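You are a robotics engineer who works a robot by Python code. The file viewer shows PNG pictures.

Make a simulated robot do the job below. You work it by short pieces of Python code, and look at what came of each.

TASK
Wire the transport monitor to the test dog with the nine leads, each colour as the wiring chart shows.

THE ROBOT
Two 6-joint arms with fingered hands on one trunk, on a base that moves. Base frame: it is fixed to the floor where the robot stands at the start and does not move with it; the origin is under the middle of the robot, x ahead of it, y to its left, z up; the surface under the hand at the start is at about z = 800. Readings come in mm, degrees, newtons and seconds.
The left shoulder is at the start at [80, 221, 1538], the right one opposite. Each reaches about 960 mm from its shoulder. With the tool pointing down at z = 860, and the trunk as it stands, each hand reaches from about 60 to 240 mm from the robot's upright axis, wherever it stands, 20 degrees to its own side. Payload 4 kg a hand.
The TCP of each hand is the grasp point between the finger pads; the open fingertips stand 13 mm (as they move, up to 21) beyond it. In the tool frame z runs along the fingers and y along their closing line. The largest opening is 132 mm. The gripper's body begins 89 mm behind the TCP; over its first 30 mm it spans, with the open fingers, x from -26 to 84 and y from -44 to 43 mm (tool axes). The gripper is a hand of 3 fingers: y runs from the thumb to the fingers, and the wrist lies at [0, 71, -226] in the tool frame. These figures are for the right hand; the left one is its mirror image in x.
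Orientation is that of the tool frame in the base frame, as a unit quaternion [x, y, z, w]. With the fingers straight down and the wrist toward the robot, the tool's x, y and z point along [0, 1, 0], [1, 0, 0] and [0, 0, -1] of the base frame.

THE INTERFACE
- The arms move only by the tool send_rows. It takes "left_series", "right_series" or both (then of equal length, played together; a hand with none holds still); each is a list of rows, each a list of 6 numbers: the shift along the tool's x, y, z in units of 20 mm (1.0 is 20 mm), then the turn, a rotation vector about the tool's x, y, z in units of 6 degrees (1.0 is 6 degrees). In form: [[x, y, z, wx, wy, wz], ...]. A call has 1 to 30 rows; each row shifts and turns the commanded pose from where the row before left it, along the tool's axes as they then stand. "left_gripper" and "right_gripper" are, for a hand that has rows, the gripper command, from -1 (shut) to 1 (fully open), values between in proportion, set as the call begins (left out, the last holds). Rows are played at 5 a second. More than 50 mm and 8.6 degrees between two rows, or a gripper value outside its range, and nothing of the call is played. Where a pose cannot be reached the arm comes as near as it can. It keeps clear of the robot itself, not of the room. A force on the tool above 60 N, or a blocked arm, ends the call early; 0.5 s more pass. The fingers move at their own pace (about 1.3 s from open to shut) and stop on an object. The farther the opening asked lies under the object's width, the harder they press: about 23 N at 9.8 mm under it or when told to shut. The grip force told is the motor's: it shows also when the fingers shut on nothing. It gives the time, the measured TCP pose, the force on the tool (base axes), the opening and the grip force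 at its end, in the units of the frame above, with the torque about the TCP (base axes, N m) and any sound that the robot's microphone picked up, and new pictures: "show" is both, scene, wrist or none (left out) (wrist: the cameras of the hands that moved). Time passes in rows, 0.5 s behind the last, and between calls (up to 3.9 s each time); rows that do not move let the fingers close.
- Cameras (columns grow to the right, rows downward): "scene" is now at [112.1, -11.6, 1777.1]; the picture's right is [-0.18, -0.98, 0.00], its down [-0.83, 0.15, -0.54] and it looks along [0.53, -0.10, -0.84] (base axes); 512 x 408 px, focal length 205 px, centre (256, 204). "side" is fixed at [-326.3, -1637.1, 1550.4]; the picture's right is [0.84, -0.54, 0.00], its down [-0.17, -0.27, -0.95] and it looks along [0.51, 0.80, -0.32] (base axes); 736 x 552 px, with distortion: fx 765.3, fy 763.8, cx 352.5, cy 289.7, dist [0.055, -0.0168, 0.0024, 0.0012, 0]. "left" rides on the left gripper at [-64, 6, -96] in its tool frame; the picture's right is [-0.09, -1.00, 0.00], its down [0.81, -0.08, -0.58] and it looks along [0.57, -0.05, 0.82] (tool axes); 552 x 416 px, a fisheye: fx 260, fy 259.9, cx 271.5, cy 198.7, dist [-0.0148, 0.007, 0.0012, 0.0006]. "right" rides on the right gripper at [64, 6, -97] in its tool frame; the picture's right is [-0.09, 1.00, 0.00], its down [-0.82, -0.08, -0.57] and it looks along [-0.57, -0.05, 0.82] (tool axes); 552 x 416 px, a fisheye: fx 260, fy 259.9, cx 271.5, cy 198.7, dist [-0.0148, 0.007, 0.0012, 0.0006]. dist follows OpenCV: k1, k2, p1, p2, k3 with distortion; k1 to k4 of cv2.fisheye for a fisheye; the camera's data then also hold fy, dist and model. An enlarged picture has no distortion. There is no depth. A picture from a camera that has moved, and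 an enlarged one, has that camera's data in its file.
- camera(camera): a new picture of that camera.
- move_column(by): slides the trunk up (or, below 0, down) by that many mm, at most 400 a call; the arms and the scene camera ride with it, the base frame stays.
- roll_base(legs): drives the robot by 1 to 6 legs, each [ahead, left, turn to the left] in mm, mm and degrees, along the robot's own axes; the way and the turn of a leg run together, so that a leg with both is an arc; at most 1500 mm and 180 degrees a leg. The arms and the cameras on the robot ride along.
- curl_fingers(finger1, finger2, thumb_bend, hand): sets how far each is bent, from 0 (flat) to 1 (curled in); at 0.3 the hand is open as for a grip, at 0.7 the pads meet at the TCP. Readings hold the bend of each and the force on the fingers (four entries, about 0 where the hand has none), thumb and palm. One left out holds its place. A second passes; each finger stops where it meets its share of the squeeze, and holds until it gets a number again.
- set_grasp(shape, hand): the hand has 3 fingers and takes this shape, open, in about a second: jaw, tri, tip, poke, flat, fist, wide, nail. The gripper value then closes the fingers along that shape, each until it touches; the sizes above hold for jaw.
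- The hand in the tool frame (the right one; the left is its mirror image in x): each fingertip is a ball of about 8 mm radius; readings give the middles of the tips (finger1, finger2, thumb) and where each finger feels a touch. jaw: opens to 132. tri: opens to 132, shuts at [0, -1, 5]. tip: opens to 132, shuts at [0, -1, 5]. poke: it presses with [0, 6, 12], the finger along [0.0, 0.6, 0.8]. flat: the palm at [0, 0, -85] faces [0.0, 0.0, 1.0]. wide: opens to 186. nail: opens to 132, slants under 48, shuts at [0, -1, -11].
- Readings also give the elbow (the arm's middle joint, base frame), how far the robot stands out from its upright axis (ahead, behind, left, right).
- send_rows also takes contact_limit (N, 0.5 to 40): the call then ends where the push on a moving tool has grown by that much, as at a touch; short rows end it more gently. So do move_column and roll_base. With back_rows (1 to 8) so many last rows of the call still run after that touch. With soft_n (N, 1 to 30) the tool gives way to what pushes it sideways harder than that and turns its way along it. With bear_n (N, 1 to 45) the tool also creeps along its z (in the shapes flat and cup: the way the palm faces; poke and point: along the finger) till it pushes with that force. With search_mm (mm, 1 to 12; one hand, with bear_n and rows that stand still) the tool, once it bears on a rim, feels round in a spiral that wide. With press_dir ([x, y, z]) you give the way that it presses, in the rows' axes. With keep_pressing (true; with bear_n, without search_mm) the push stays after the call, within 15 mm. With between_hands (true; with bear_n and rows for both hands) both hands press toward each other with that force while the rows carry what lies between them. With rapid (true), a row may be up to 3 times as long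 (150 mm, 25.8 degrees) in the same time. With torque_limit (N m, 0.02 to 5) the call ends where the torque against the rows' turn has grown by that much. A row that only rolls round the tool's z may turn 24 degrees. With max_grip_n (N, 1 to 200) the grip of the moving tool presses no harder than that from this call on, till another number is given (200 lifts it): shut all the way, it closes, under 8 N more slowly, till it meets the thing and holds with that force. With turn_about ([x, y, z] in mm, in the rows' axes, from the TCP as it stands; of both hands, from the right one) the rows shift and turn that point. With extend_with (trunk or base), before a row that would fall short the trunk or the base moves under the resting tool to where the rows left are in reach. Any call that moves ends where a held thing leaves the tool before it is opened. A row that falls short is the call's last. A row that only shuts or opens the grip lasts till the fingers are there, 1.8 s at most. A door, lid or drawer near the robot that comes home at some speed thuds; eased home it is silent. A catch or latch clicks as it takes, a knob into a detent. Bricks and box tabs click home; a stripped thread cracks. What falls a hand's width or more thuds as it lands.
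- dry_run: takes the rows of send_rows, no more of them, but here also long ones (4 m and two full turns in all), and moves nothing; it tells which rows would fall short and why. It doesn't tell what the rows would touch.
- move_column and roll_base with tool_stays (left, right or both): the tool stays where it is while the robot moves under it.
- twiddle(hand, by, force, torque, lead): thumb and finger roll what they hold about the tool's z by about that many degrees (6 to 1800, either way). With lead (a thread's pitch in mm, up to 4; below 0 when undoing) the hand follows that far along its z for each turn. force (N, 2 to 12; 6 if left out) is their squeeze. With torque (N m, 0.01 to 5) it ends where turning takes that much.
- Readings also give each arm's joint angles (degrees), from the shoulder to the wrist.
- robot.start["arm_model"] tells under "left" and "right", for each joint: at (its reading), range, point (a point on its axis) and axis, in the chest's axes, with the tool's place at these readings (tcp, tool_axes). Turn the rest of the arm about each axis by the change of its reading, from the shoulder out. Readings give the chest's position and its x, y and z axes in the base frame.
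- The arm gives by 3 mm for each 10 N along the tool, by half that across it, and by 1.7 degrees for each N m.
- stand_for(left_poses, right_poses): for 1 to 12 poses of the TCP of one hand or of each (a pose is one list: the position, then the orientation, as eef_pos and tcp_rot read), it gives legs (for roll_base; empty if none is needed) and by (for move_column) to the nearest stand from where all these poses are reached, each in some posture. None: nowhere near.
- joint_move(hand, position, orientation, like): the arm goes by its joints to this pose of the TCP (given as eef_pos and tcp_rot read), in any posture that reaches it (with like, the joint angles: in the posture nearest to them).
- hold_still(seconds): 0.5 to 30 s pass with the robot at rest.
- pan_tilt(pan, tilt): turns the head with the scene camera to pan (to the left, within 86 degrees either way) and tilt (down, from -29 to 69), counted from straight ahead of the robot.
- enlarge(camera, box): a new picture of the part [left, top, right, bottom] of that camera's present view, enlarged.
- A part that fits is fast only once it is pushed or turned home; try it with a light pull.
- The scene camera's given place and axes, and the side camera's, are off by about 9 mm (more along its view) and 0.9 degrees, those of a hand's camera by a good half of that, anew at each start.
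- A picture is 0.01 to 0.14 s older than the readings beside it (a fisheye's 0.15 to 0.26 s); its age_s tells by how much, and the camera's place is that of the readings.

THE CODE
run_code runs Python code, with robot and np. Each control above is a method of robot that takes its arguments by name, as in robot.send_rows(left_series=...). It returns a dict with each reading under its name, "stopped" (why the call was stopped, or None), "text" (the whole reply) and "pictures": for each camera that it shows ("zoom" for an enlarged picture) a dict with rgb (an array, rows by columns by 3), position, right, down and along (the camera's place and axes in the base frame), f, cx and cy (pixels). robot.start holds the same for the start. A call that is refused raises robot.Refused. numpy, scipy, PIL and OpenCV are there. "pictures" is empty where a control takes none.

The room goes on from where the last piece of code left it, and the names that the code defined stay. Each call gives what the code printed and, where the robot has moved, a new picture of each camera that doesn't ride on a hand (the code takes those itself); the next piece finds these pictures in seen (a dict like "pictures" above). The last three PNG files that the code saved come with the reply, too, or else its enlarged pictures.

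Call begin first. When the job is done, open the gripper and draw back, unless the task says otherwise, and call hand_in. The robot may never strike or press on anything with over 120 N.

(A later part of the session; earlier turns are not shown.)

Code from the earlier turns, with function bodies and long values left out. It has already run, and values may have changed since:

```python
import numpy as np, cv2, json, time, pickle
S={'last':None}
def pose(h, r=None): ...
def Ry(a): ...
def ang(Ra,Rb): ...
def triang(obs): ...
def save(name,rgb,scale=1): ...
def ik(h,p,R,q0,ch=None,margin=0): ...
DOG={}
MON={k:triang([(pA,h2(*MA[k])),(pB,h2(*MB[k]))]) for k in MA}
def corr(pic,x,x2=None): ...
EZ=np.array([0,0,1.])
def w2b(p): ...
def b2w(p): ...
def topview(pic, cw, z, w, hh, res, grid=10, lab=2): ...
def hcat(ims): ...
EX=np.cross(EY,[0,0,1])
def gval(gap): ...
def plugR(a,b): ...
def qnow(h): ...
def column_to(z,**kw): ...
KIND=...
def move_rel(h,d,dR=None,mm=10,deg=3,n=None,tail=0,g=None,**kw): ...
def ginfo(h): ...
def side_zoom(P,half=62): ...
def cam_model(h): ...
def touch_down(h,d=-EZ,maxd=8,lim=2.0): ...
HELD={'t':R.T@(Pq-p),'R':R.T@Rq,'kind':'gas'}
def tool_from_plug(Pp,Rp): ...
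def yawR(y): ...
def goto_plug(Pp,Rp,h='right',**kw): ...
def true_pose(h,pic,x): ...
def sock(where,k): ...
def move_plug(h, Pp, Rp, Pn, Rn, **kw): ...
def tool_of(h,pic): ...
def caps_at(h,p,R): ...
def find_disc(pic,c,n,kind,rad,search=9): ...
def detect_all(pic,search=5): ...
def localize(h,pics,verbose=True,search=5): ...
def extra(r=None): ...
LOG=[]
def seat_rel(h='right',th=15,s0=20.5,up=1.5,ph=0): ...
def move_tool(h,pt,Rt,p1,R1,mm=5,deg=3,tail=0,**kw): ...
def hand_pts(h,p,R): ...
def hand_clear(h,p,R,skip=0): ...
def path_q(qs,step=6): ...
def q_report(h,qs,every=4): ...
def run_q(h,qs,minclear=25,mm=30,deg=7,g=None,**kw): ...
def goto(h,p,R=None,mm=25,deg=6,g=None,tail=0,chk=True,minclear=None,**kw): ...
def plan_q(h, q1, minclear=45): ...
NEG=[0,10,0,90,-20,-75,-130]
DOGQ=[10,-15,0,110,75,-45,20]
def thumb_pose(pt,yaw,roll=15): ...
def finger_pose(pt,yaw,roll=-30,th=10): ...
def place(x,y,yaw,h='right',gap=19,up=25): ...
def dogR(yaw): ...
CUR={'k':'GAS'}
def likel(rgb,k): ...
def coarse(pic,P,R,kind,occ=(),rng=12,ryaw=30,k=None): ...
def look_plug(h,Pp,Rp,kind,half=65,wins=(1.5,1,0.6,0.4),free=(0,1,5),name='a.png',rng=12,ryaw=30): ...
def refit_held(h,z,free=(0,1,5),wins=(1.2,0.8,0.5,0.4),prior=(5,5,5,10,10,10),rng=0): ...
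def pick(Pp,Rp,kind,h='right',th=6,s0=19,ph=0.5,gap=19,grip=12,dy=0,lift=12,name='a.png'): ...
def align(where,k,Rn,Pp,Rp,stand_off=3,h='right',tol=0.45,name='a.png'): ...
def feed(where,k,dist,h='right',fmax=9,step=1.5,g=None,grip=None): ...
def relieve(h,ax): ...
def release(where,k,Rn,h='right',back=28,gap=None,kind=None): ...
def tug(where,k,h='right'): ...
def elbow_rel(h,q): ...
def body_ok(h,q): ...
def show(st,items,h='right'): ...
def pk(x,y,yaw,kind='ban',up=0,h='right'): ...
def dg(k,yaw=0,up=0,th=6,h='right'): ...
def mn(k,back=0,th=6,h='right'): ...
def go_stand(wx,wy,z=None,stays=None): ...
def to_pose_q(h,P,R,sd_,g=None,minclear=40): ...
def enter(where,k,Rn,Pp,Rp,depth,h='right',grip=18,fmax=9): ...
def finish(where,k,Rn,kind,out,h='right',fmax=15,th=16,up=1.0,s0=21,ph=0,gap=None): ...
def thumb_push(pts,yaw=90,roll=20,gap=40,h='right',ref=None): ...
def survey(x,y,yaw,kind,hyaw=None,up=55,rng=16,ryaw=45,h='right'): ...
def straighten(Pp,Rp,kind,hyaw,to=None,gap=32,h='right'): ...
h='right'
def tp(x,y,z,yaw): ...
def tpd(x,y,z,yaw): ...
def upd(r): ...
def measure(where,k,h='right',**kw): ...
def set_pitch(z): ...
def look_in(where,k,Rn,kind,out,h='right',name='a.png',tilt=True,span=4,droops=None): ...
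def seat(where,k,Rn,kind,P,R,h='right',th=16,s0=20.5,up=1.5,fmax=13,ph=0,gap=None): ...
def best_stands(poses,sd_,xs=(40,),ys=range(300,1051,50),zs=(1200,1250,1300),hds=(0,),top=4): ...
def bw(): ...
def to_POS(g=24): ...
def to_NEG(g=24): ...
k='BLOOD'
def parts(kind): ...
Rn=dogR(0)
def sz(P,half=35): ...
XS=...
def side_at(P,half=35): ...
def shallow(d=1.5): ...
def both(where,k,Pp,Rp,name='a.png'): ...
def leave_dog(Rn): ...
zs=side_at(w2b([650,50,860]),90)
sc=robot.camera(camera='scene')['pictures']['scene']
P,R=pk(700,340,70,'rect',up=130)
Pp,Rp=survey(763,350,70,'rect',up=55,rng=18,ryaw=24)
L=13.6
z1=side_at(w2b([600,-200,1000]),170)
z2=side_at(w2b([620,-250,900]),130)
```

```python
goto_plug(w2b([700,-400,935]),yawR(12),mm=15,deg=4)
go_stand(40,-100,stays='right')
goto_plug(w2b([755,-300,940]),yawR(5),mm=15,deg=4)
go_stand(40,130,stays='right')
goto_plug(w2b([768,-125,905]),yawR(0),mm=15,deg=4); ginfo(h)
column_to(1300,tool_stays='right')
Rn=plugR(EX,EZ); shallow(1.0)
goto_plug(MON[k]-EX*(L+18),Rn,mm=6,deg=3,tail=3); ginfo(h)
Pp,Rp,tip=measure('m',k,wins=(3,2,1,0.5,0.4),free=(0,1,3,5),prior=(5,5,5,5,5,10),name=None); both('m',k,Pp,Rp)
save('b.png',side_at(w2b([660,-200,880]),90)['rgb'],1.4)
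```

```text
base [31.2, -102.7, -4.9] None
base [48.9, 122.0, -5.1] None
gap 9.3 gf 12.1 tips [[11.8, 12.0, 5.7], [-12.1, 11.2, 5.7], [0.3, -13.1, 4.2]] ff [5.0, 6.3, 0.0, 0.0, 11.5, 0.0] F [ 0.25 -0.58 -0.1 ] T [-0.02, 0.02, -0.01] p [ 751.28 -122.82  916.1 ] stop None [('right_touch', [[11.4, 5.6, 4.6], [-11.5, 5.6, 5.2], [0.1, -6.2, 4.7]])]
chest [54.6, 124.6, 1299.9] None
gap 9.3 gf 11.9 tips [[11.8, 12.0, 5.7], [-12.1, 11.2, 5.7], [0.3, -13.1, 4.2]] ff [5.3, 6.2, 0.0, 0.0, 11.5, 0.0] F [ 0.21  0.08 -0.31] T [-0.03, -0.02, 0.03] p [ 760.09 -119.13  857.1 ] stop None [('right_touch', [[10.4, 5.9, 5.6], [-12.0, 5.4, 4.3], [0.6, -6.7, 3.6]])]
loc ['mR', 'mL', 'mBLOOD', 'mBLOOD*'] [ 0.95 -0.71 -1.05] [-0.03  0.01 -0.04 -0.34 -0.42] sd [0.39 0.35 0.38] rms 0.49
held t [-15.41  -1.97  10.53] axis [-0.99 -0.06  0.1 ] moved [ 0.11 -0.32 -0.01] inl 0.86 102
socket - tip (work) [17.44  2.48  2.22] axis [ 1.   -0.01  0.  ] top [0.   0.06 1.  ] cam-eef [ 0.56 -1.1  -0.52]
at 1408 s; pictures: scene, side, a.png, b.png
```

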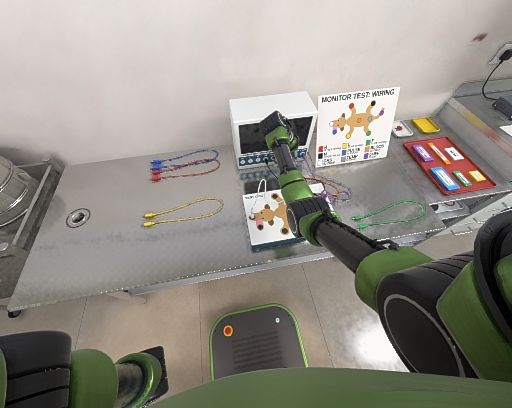

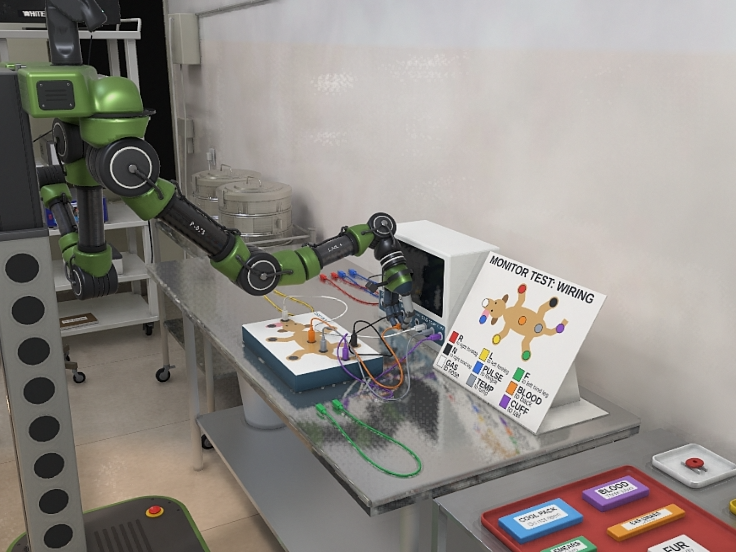

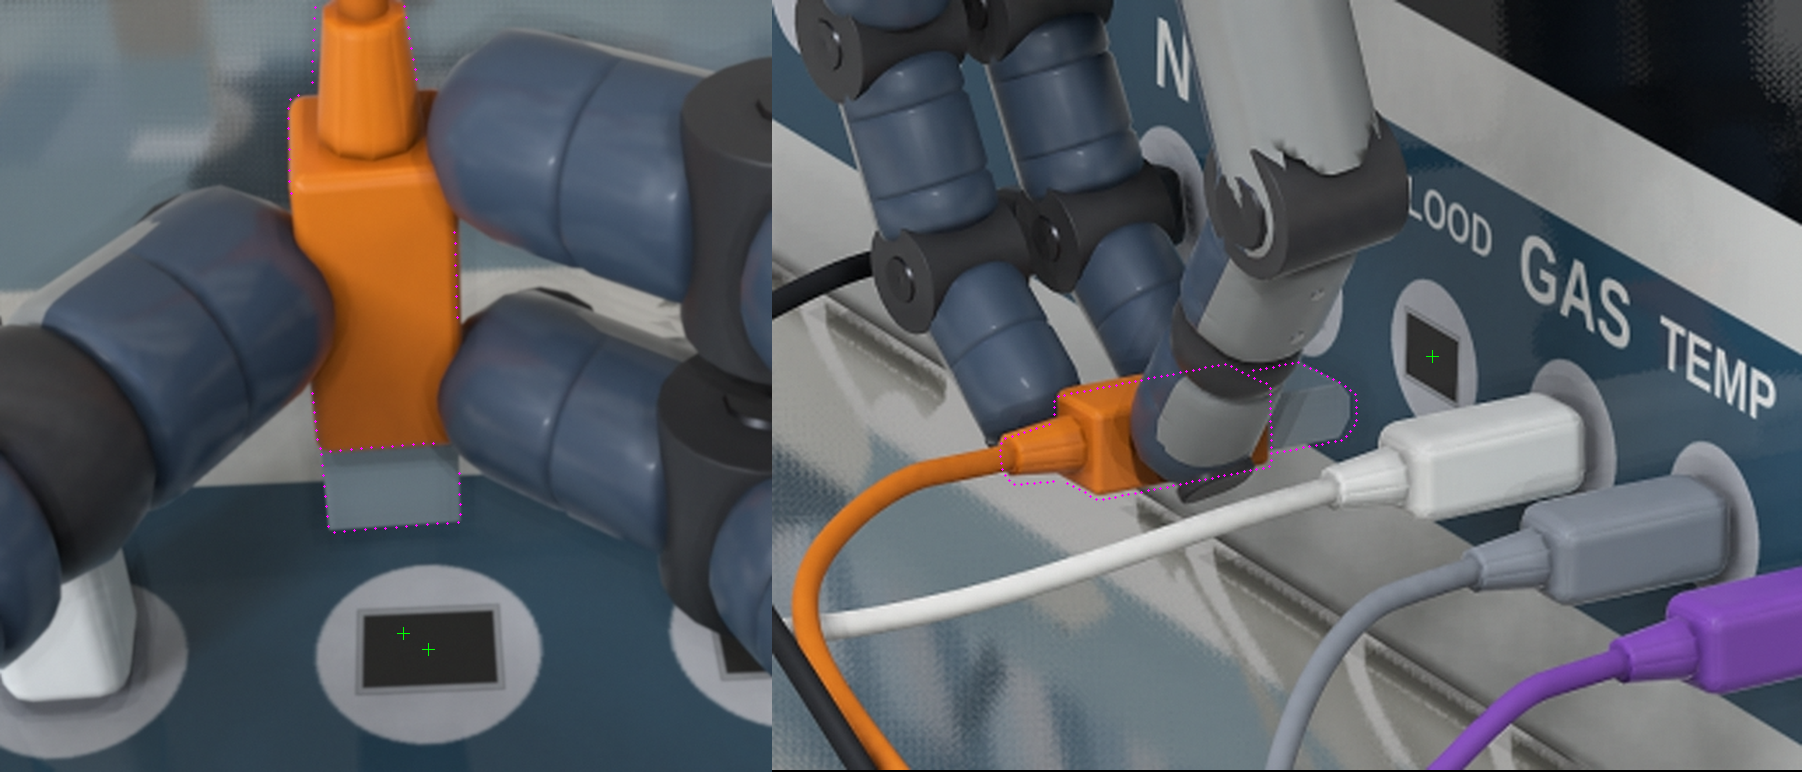

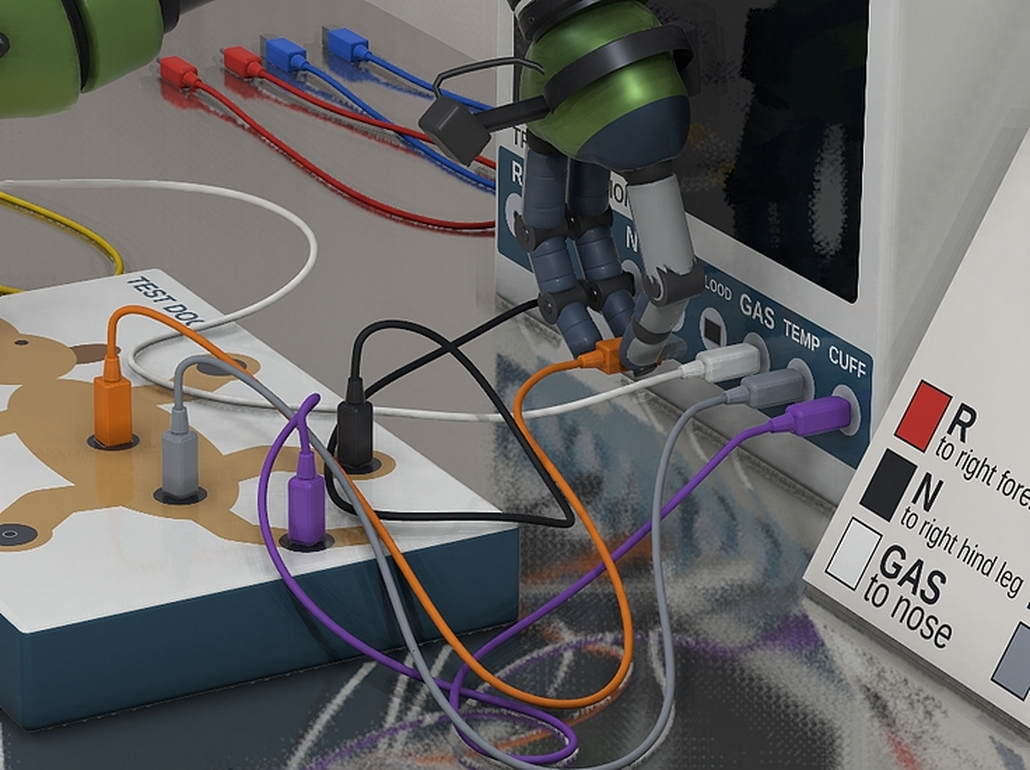

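```python
def align(where,k,Rn,Pp,Rp,stand_off=3,h='right',tol=0.45,name='a.png'):
    Sx,ax=sock(where,k); L=KIND[HELD['kind']]['L']
    for it in range(5):
        move_plug(h,Pp,Rp,Sx-ax*stand_off-Rn[:,0]*L,Rn,tail=3,mm=3)
        Pp,Rp,tip=measure(where,k,h,name=name)
        e=Sx-tip; e=e-ax*(e@ax)
        if np.linalg.norm(e)<tol and ang(Rp,Rn)<1.5: break
    return Pp,Rp,tip
def wrist_x(): 
    p,R=pose(h); return b2w(p+R@np.array([0,71,-226]))
set_pitch(0.082); HELD['t']=HELD['t']+np.array([0.2,0,-0.3])
Pp,Rp,tip=measure('m',k,name=None)
Rt_=Rn@Ry(-3.5)
Pp,Rp,tip=align('m',k,Rt_,Pp,Rp,stand_off=2.5,name=None); both('m',k,Pp,Rp); print('wrist',wrist_x())
```

```text
axis [-0.99 -0.06  0.08] t [-15.44  -1.95  10.22]
loc ['mR', 'mL', 'mBLOOD', 'mBLOOD*'] [ 0.95 -0.7  -1.04] [-0.03  0.01 -0.04 -0.33 -0.42] sd [0.39 0.35 0.38] rms 0.48
held t [-15.06  -1.91   9.91] axis [-0.99 -0.06  0.08] moved [ 0.18  0.05 -0.01] inl 0.68 101
socket - tip (work) [17.86  2.4   1.34] axis [ 1.   -0.01  0.02] top [-0.02  0.06  1.  ] cam-eef [ 0.56 -1.09 -0.51]
loc ['mR', 'mL', 'mBLOOD*'] [ 0.59 -0.02  0.21] [ 0.04 -0.02 -0.06  0.01 -0.4 ] sd [0.5  0.32 0.46] rms 0.35
held t [-15.12  -1.88   9.92] axis [-0.99 -0.06  0.08] moved [-0.06  0.02  0.01] inl 0.72 103
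socket - tip (work) [ 2.62 -1.13  0.14] axis [ 1.   -0.    0.06] top [-0.06 -0.    1.  ] cam-eef [-0.63 -0.29  0.1 ]
loc ['mR', 'mL', 'mBLOOD*'] [-0.35 -0.48 -1.58] [ 0.01  0.03 -0.05  0.09 -0.26] sd [0.51 0.32 0.48] rms 0.47
held t [-15.12  -1.98   9.91] axis [-0.99 -0.06  0.08] moved [ 0.   -0.1  -0.01] inl 0.72 104
socket - tip (work) [ 2.84  0.3  -0.02] axis [ 1.   -0.01  0.06] top [-0.06 -0.    1.  ] cam-eef [-0.7   0.07 -0.66]
wrist [ 739.32  -63.45 1084.91]
at 1411 s; pictures: scene, side, a.png
```

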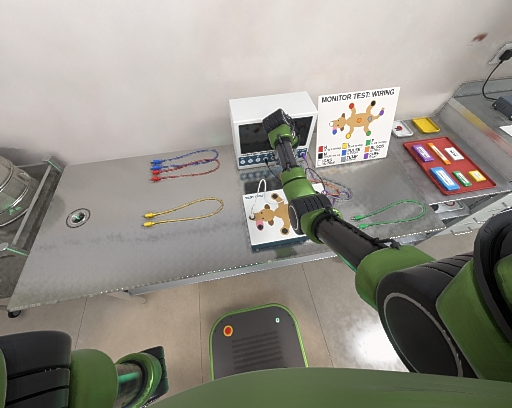

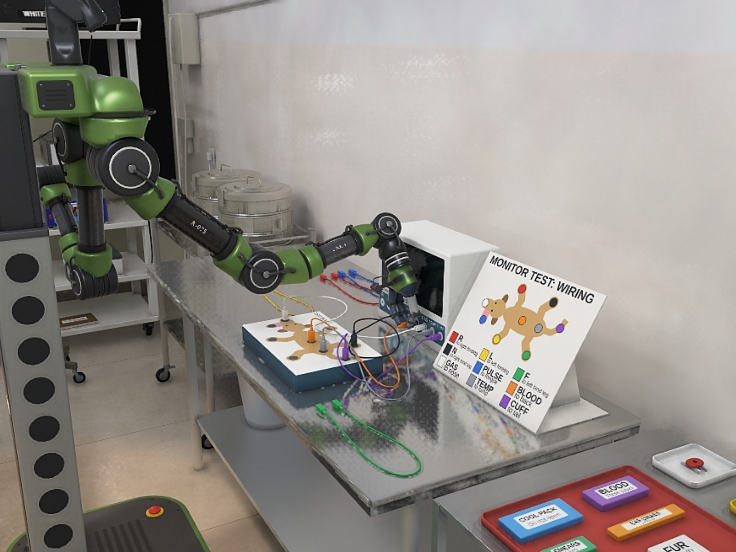

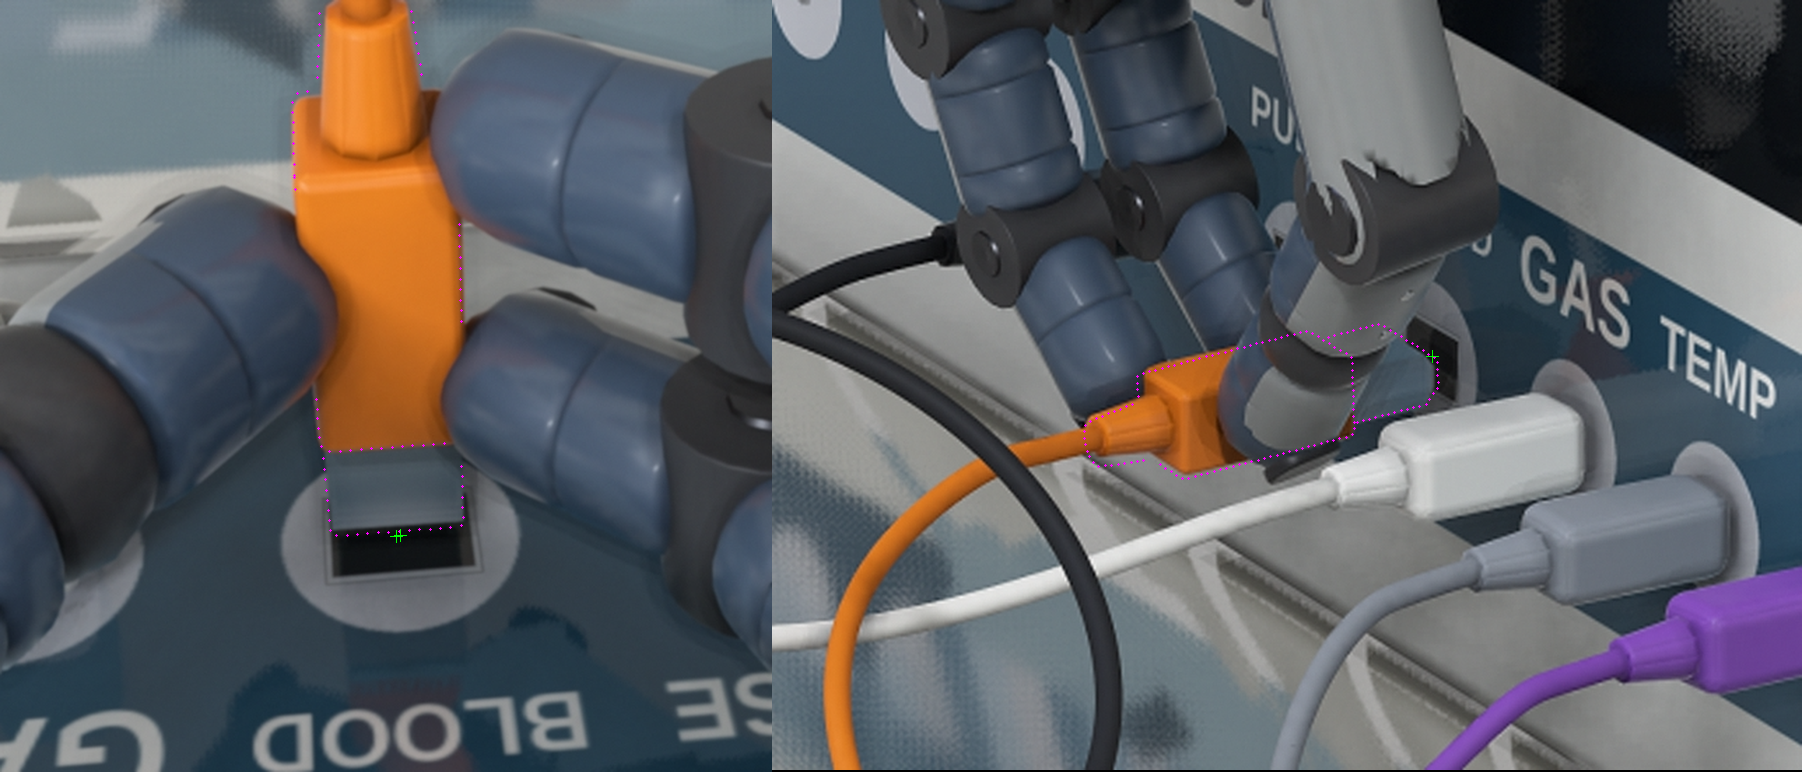

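```python
done,f=feed('m',k,11.5,fmax=5.5); print('wrist',wrist_x())
Pp,Rp,tip=measure('m',k,name=None); d=(tip-MON[k])@EX; print('depth',d); both('m',k,Pp,Rp,'b.png')
if d>5.5:
    out=finish('m',k,Rn,'rect2',out=L-d,fmax=16,gap=16.5,up=1.0)
```

```text
feed (mm, axial N, side N) [(1.5, 0.1, 0.3), (3.0, 0.1, 0.2), (4.5, -0.3, 0.3), (6.0, 1.0, 0.4), (7.5, 2.5, 0.7), (9.0, 4.0, 0.9), (10.5, 2.8, 0.7), (11.5, 4.1, 0.8)]
wrist [ 749.55  -62.76 1085.87]
loc ['mR', 'mL', 'mF', 'mBLOOD*'] [-0.24  0.28 -0.32] [ 0.05  0.01 -0.07 -0.05 -0.55] sd [0.46 0.3  0.46] rms 0.39
held t [-14.69  -1.61   9.9 ] axis [-0.99 -0.05  0.08] moved [ 0.43  0.37 -0.01] inl 0.56 101
socket - tip (work) [-7.31  0.12 -0.57] axis [1.   0.01 0.06] top [-0.06 -0.    1.  ] cam-eef [ 0.13 -0.98 -0.93]
depth 7.313305302846
loc ['mR', 'mL', 'mBLOOD*'] [-0.36 -0.11 -0.52] [ 0.04  0.01 -0.07 -0.   -0.48] sd [0.5  0.35 0.55] rms 0.4
[(-3, 0.78, 6.0), (0, 0.79, 6.7), (-6, 0.64, 5.6)]
stands off 6.04 side -0.28 roll 1 droop -3 yaw 1.6 inl 0.78
loc ['mR', 'mL', 'mF', 'mBLOOD*'] [ 0.82  0.23 -1.87] [ 0.02  0.02 -0.1   0.24 -0.51] sd [0.52 0.35 0.49] rms 0.6
gap 18.6 gf 0.1 tips [[12.1, 16.9, 4.7], [-11.9, 17.3, 4.7], [-1.0, -16.9, 4.5]] ff [0.0, 0.1, 0.0, 0.1, 3.4, 0.0] F [0.03 2.1  2.42] T [-0.08, -0.02, -0.01] p [ 778.64 -118.8   854.3 ] stop None [('right_touch', [None, None, [-0.9, -29.1, 0.5]])]
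gap 7.9 gf 18.3 tips [[12.2, 10.1, 4.9], [-11.8, 13.2, 4.3], [0.0, -11.3, 3.2]] ff [7.5, 8.9, 0.0, 0.1, 16.1, 0.0] F [-0.71  0.77  0.52] T [0.02, 0.0, 0.05] p [ 778.61 -119.71  855.  ] stop None [('right_touch', [[10.1, 6.1, 3.9], [-10.8, 7.3, 5.4], [0.0, -4.4, 3.4]])]
NOTE ['heard: snap']
feed (mm, axial N, side N) [(1.5, 5.0, 1.8), (3.0, 7.7, 1.2), (4.5, 10.4, 1.3), (6.0, 12.2, 1.1), (7.5, 14.4, 1.8), (9.0, 10.5, 1.2), (10.5, 11.3, 1.4), (12.0, 13.9, 0.9), (13.5, 16.2, 0.7)]
gap 8.1 gf 20.3 tips [[12.2, 10.1, 4.9], [-11.8, 13.2, 4.3], [-0.3, -10.4, 3.1]] ff [13.7, 11.2, 0.0, 0.0, 19.8, 0.0] F [-16.22   0.67  -0.15] T [-0.01, 0.05, 0.13] p [ 786.04 -119.66  853.8 ] stop None [('right_touch', [[8.0, 7.1, 4.0], [-11.0, 8.2, 4.7], [0.2, -5.0, 2.5]])]
loc ['mR', 'mL', 'mF', 'mBLOOD*'] [-0.23  0.01 -0.22] [ 0.03  0.01 -0.07 -0.1  -0.55] sd [0.51 0.36 0.49] rms 0.41
[(0, 0.78, -0.3)]
stands off -0.28 side 0.22 roll 2 droop 0 yaw 0.5 inl 0.78
sounds [(1438.9, ['heard: snap'])]
at 1449 s; pictures: scene, side, b.png, a.png
```

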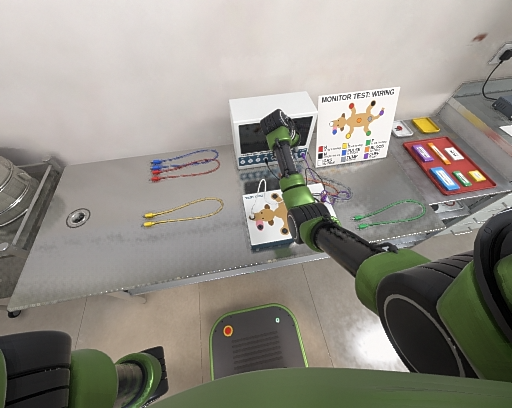

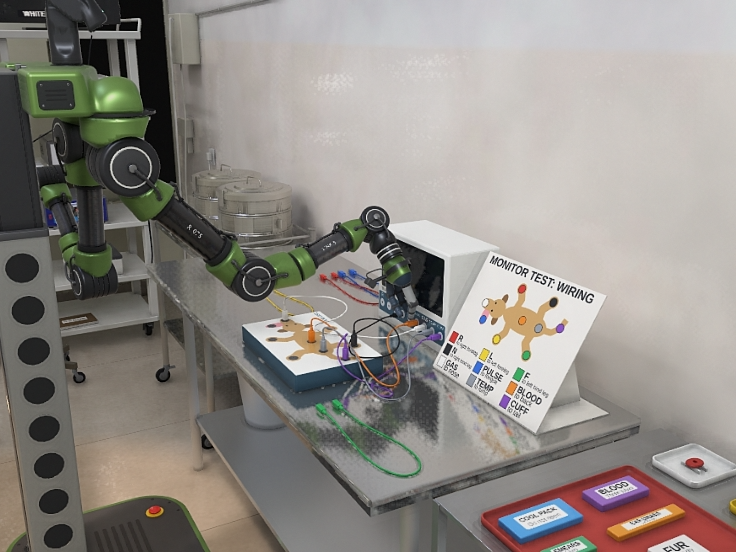

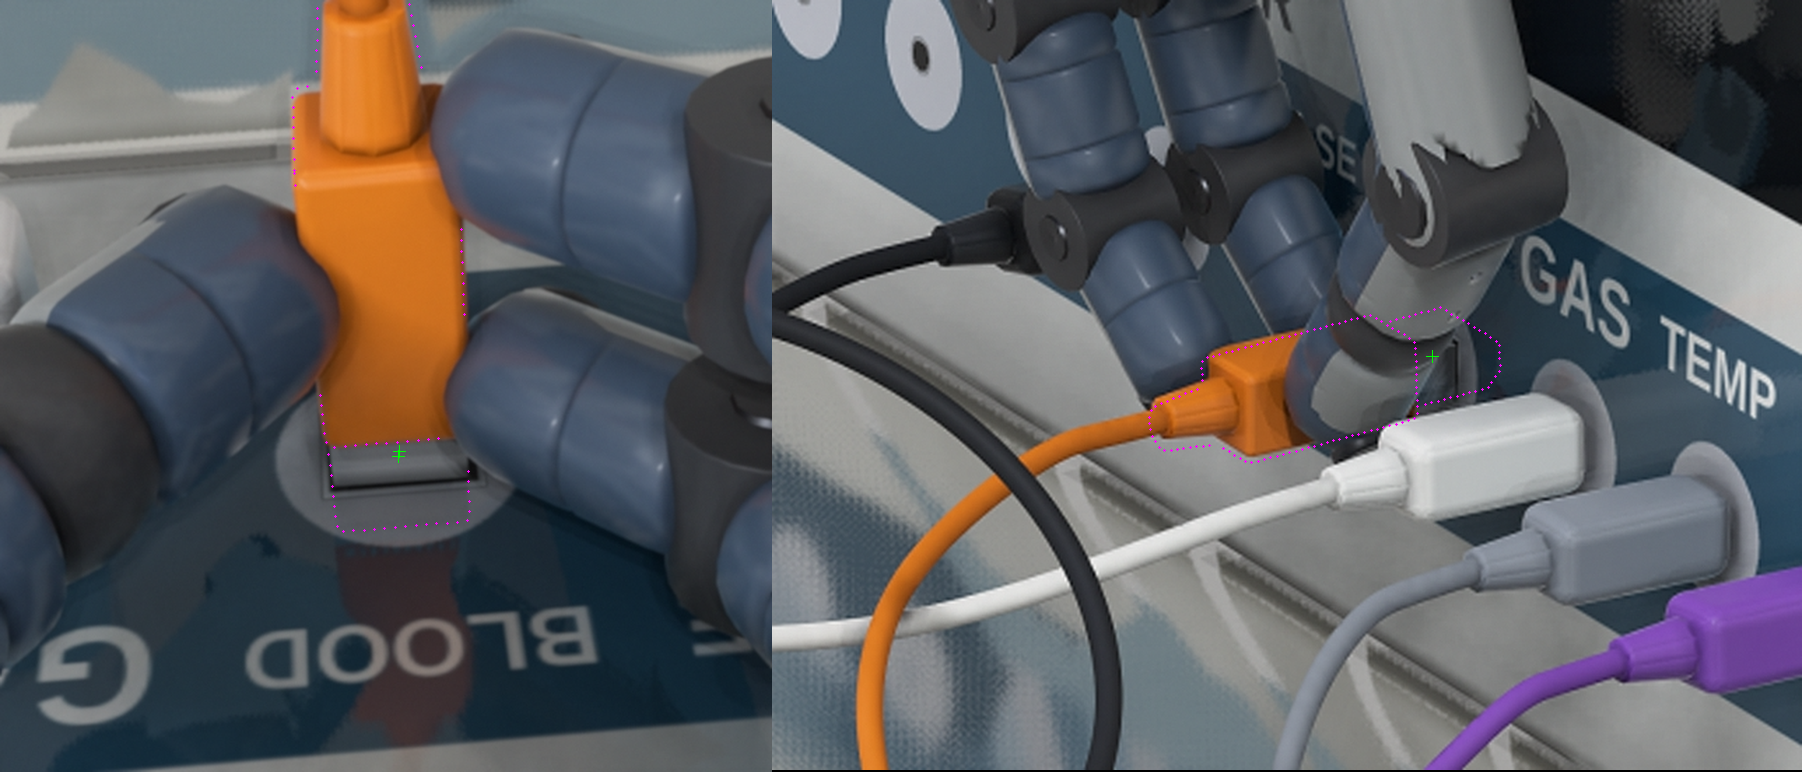

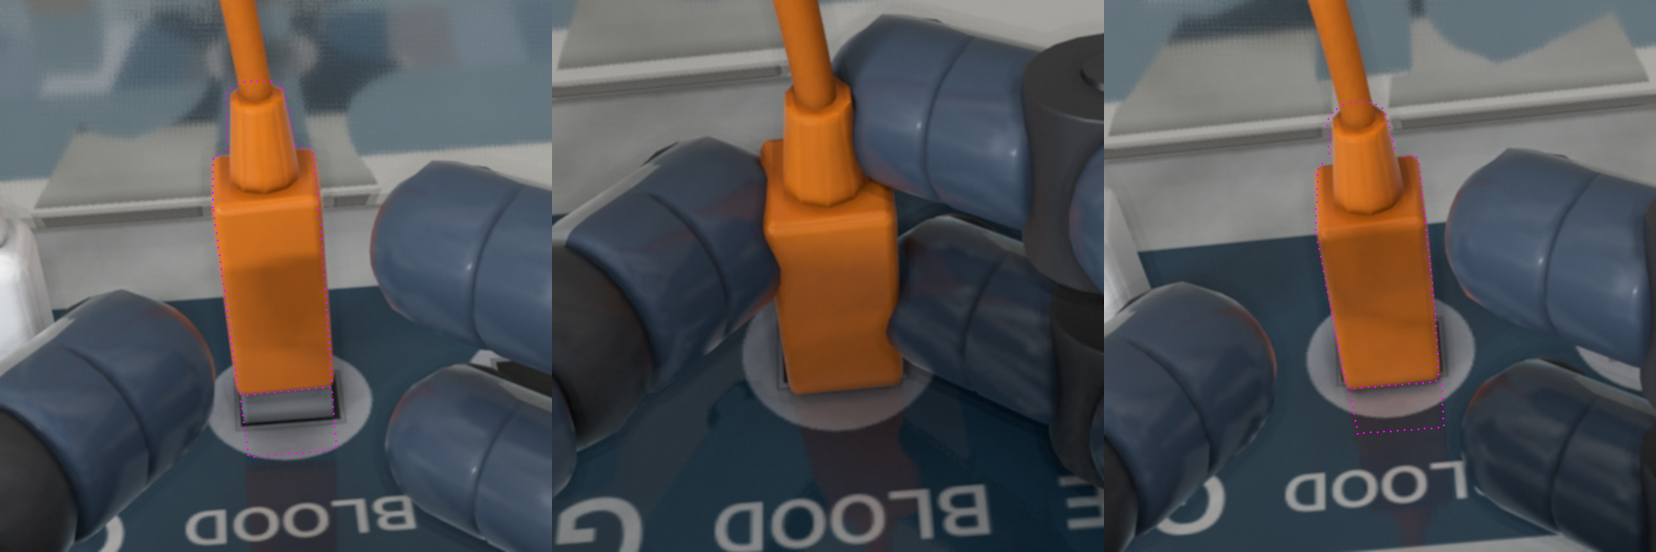

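```python
def finish(where,k,Rn,kind,out,h='right',fmax=15,th=16,up=1.0,s0=21,ph=0,gap=None,droops=None):
    n0=len(LOG)
    release(where,k,Rn,h,kind=kind,gap=gap)
    P,R,out=look_in(where,k,Rn,kind,out,h,name=None,droops=droops); im0=S['im']
    seat(where,k,Rn,kind,P,R,h,th=th,s0=s0,up=up,fmax=fmax,ph=ph,gap=gap)
    release(where,k,Rn,h,kind=kind,gap=gap)
    P,R,out=look_in(where,k,Rn,kind,0,h,name=None,tilt=False)
    hcat([im0.resize((552,552)),S['seatim'],S['im'].resize((552,552))]).save('a.png')
    print('sounds',LOG[n0:]); return out
def leave_mon(k):
    move_rel(h,EZ*40-EX*15,mm=10); P,R=pk(700,b2w(MON[k])[1]+20,10,up=185); goto(h,P,R,g=gval(24))
leave_mon(k)
column_to(1340); go_stand(-10,230); to_POS()
go_stand(0,850); go_stand(50,900)
P,R=pk(730,490,90,'ban',up=120); goto(h,P,R); column_to(1240,tool_stays='right')
CUR['k']='R'; k='R'; L=KIND['ban']['L']
Pp,Rp=survey(821,476,90,'ban',up=45,rng=10,ryaw=12); print(qnow(h))
```

```text
NOTE ['right hand out of reach, approached as far as the arm can: row 5 (row 5: joint 5 at its end (1 is at the shoulder); short by 6.0 mm and 1.0 degrees)']
chest [54.6, 124.1, 1338.2] None
base [14.0, 234.0, -4.9] None
plan clear 73
q [  31.8   23.6    0.   115.1   24.6 -104.4  163.8] min clear 73
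base [73.5, 840.7, -4.9] None
base [125.1, 894.6, -5.0] None
chest [131.0, 892.4, 1240.8] None
plug [819.89 476.35 806.  ] yaw 90.1 score 0.82 inl 0.98 164 cam-eef [-0.46  0.01  1.09]
[ 22.9  55.2   0.   45.7  20.4 -66.3 157.1]
at 1483 s; pictures: scene, side, a.png
```

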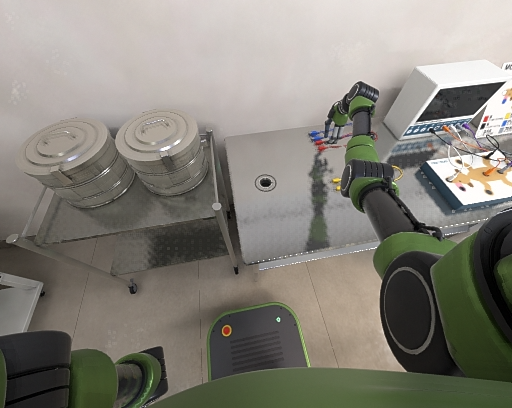

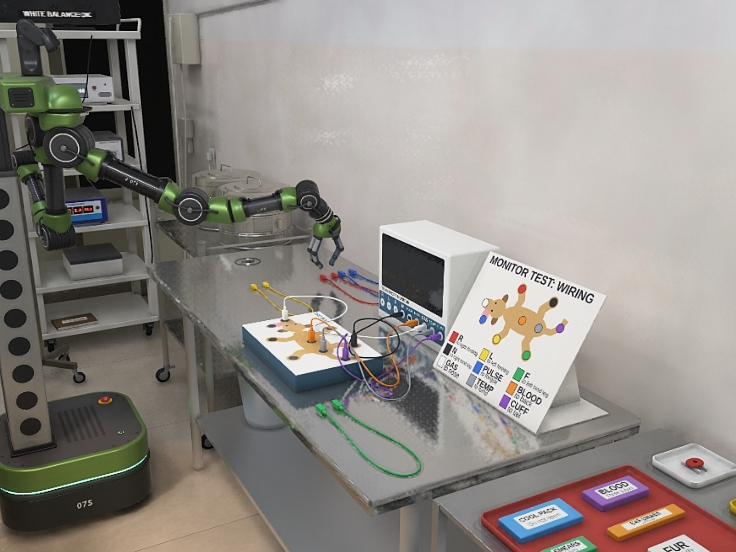

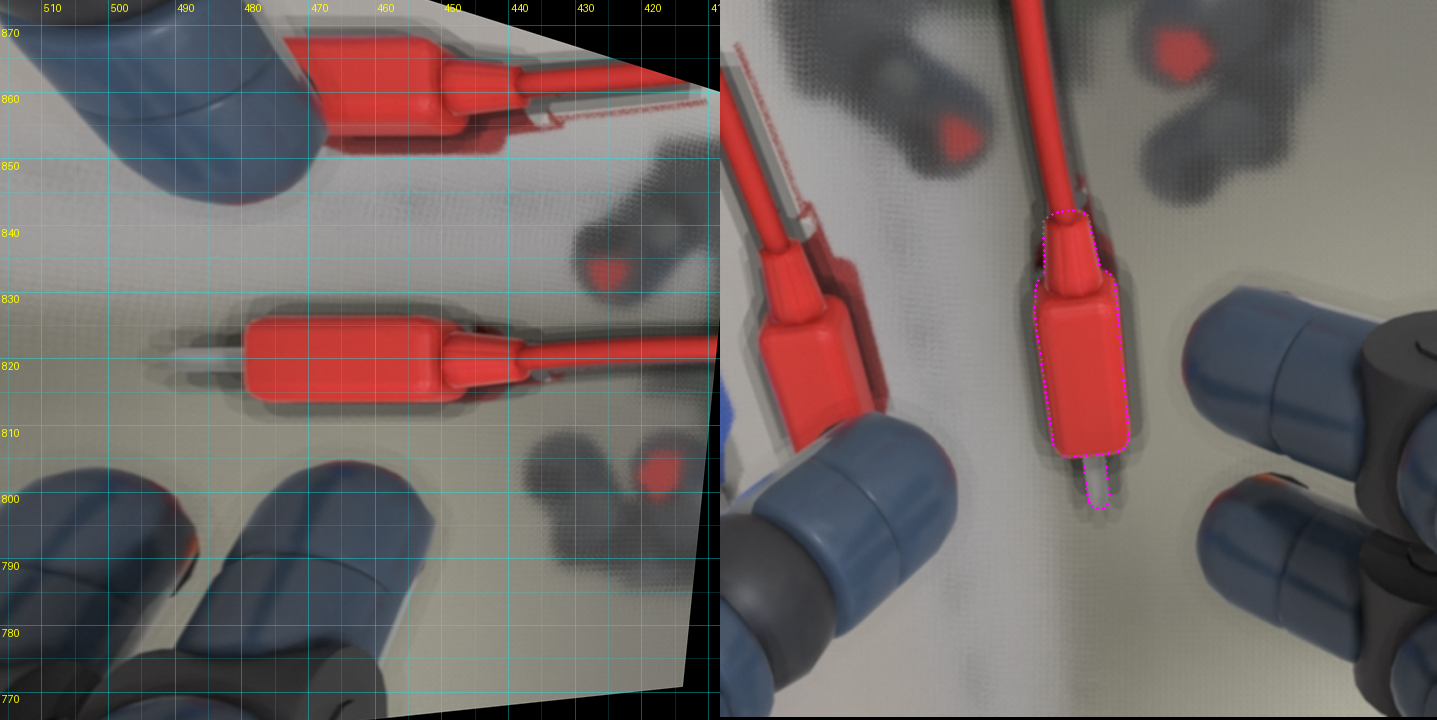

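```python
sc=seen['scene']; sd=corr(seen['side'],np.zeros(6),XS)
print('shelf corner',b2w(triang([(sc,(258,269)),(sd,(198,419))])))
def leave_mon(k):
    move_rel(h,EZ*40-EX*15,mm=10); P,R=pk(700,b2w(MON[k])[1]+30,15,up=160); goto(h,P,R,g=gval(24))
pick(Pp,Rp,'ban',s0=17.5,name='b.png')
goto_plug(w2b([790,480,880]),yawR(95),mm=12,deg=4)
goto_plug(w2b([660,480,890]),yawR(100),mm=15,deg=4)
column_to(1320)
q1,e=ik(h,*tpd(680,480,990,-14),DOGQ); print(e); run_q(h,[q1],mm=20,deg=6)
go_stand(20,650); ginfo(h)
z1=side_at(w2b([680,200,880]),100)
go_stand(-30,420); ginfo(h)
z2=side_at(w2b([680,200,880]),100)
hcat([z1['rgb'],z2['rgb']]).save('a.png')
for st in [(-30,300,1320),(-30,380,1320),(0,350,1320)]: show(st,[('y%d'%y,dg('R',y,up=u),DOGQ) for y,u in [(-15,0),(-15,130)]])
```

```text
shelf corner [489.47 818.41 215.83]
plug [821.47 475.42 806.  ] yaw 89.9 score 0.74 inl 0.93 165 cam-eef [ 0.61 -0.11 -1.57]
gap 18.5 gf 0.1 tips [[11.6, 17.9, 5.1], [-11.6, 18.0, 4.7], [0.7, -19.0, 3.3]] ff [1.8, 0.1, 0.0, 0.0, 0.0, 0.0] F [ 0.24 -0.15  1.72] T [-0.03, 0.03, -0.02] p [821.75 457.   815.8 ] stop None [('right_touch', [[16.2, 16.5, 14.9], None, None])]
gap 9.9 gf 12.2 tips [[12.2, 13.2, 5.7], [-11.5, 11.8, 5.1], [0.0, -11.7, 3.6]] ff [6.3, 5.4, 0.1, 0.0, 10.9, 0.0] F [-0.52 -0.13  1.47] T [0.0, 0.04, 0.01] p [821.75 457.   815.1 ] stop None [('right_touch', [[10.0, 7.5, 6.2], [-10.9, 5.7, 4.7], [0.2, -5.8, 4.1]])]
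held t [-18.51  -0.67  11.79] axis [-0.99 -0.05  0.1 ] moved [-1.69 -0.93  0.17] inl 0.79 97
gap 9.9 gf 11.6 tips [[12.2, 13.2, 5.7], [-11.5, 11.8, 5.1], [0.0, -11.7, 3.6]] ff [5.5, 5.4, 0.0, 0.0, 10.9, 0.0] F [-0.23  0.08 -0.06] T [0.01, 0.01, -0.01] p [822.13 457.34 826.4 ] stop None [('right_touch', [[9.4, 7.1, 5.2], [-10.0, 5.8, 5.4], [0.3, -6.3, 4.1]])]
held t [-18.6   -0.65  11.8 ] axis [-0.99 -0.05  0.1 ] moved [-0.09  0.03  0.01] inl 0.76 97
chest [131.4, 892.6, 1320.8] None
0.037023453468148476
q [ 34.    0.3   0.  111.8  70.6 -64.7  29.9] min clear 118
base [83.7, 643.4, -4.7] None
gap 8.6 gf 8.9 tips [[12.3, 12.3, 5.4], [-11.5, 11.8, 5.1], [-0.2, -12.2, 3.5]] ff [3.9, 3.4, 0.0, 0.0, 7.4, 0.0] F [ 0.64  0.66 -0.7 ] T [-0.01, 0.0, -0.04] p [ 649.68  234.94 1010.3 ] stop None [('right_touch', [[9.3, 6.8, 4.7], [-11.1, 6.0, 5.5], [0.1, -6.4, 3.7]])]
base [0.7, 420.0, -4.8] None
gap 8.6 gf 8.2 tips [[12.3, 12.3, 5.4], [-11.5, 11.8, 5.1], [-0.2, -12.2, 3.5]] ff [3.9, 3.5, 0.1, 0.0, 7.4, 0.0] F [-0.38 -0.23  0.6 ] T [0.0, 0.0, 0.03] p [ 589.98    2.2  1009.5 ] stop None [('right_touch', [[9.0, 7.0, 4.7], [-11.1, 5.9, 4.7], [-0.3, -5.9, 4.0]])]
stand (-30, 300, 1320)
    y-15 [ 22.  -7.  94.  86. -47.   4.] err 0.0 margin 37 arm 30 body 59
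    y-15 [ 22.  -6. 115.  68. -52.  32.] err 0.0 margin 32 arm 140 body 63
stand (-30, 380, 1320)
    y-15 [ 34.  -1.  88.  86. -59.   3.] err 0.0 margin 49 arm 30 body 92
    y-15 [ 34.  -0. 109.  74. -62.  28.] err 0.0 margin 38 arm 140 body 94
stand (0, 350, 1320)
    y-15 [ 33.  -7.  94.  86. -57.   3.] err 0.0 margin 47 arm 30 body 57
    y-15 [ 33.  -7. 116.  73. -61.  28.] err 0.0 margin 31 arm 140 body 60
at 1511 s; pictures: scene, side, b.png, a.png
```

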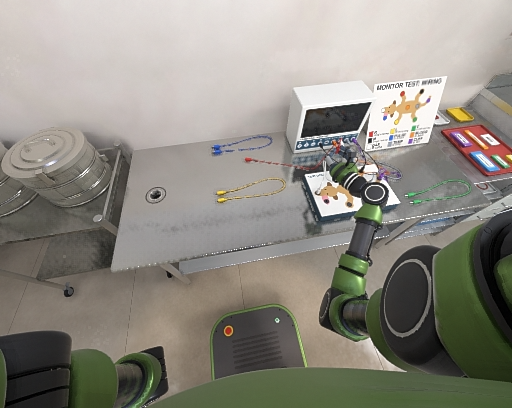

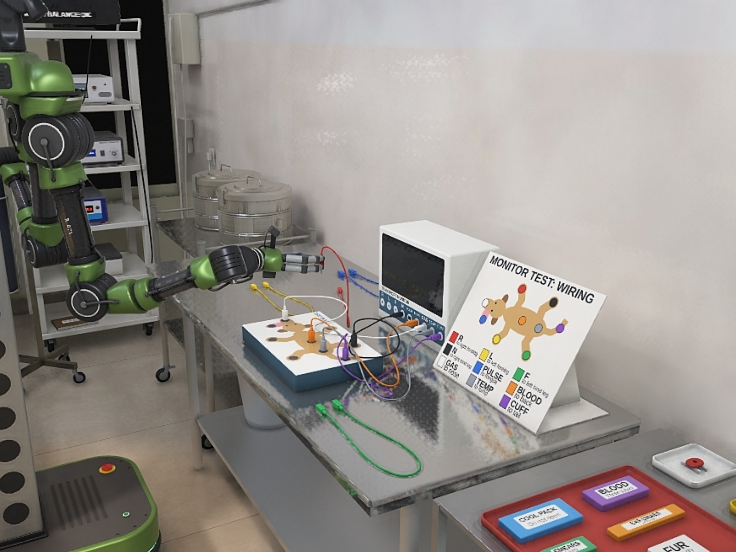

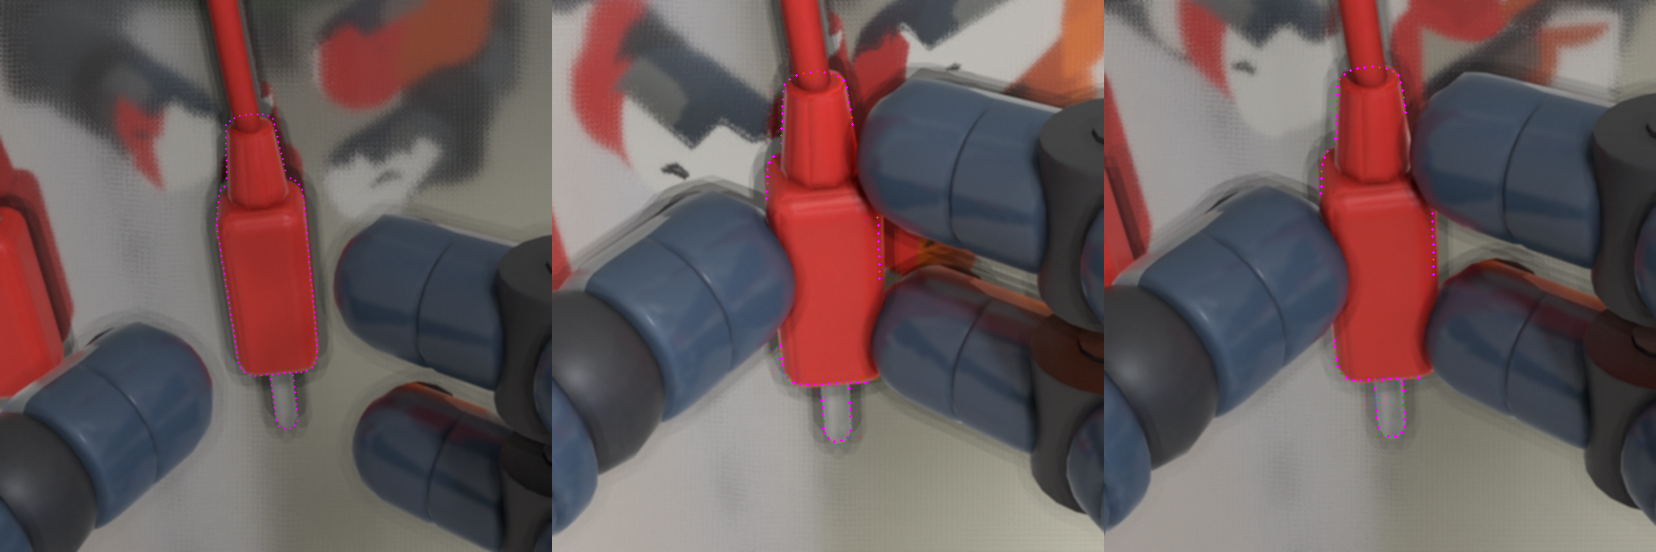

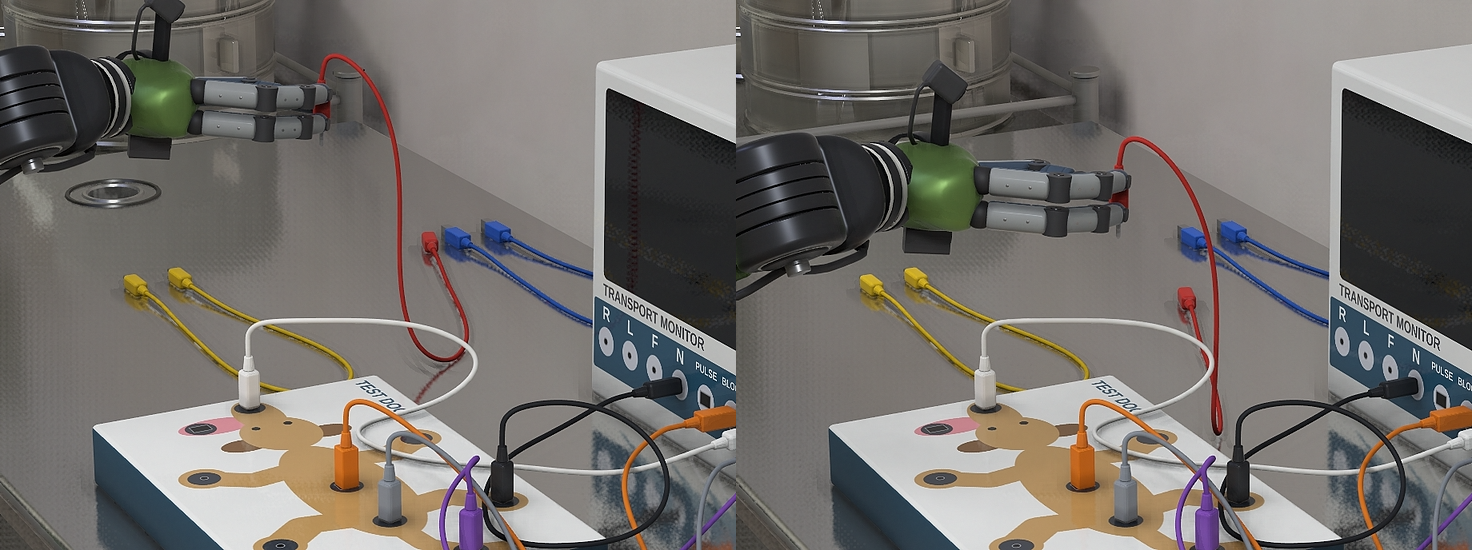

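```python
go_stand(-30,310,stays='right')
Rn=dogR(-11); shallow(1.3)
goto_plug(DOG[k]+EZ*(L+90),Rn,mm=15,deg=4)
goto_plug(DOG[k]+EZ*(L+18),Rn,mm=6,tail=3); ginfo(h)
Pp,Rp,tip=measure('d',k,wins=(3,2,1,0.5,0.4),name='b.png'); both('d',k,Pp,Rp)
```

```text
base [0.1, 312.0, -4.9] None
gap 8.6 gf 8.5 tips [[12.3, 12.3, 5.4], [-11.5, 11.8, 5.1], [-0.2, -12.2, 3.5]] ff [4.1, 3.4, 0.0, 0.0, 7.3, 0.0] F [ 0.15  0.48 -0.27] T [-0.03, -0.03, 0.01] p [591.94 -42.8  897.1 ] stop None [('right_touch', [[8.4, 6.7, 4.7], [-11.0, 5.4, 4.5], [0.2, -6.4, 4.1]])]
loc ['dR', 'mR', 'mL', 'mF', 'dR*'] [ 2.76 -0.64  0.77] [-0.03 -0.01 -0.02 -0.67 -0.45] sd [0.38 0.35 0.73] rms 0.71
held t [-17.64  -1.02  10.49] axis [-0.99 -0.06  0.1 ] moved [ 0.06 -0.37 -0.01] inl 0.96 85
socket - tip (work) [  0.65   0.83 -18.45] axis [ 0.  0. -1.] top [-0.98  0.19 -0.  ] cam-eef [-0.27 -0.3  -0.52]
at 1519 s; pictures: scene, side, b.png, a.png
```

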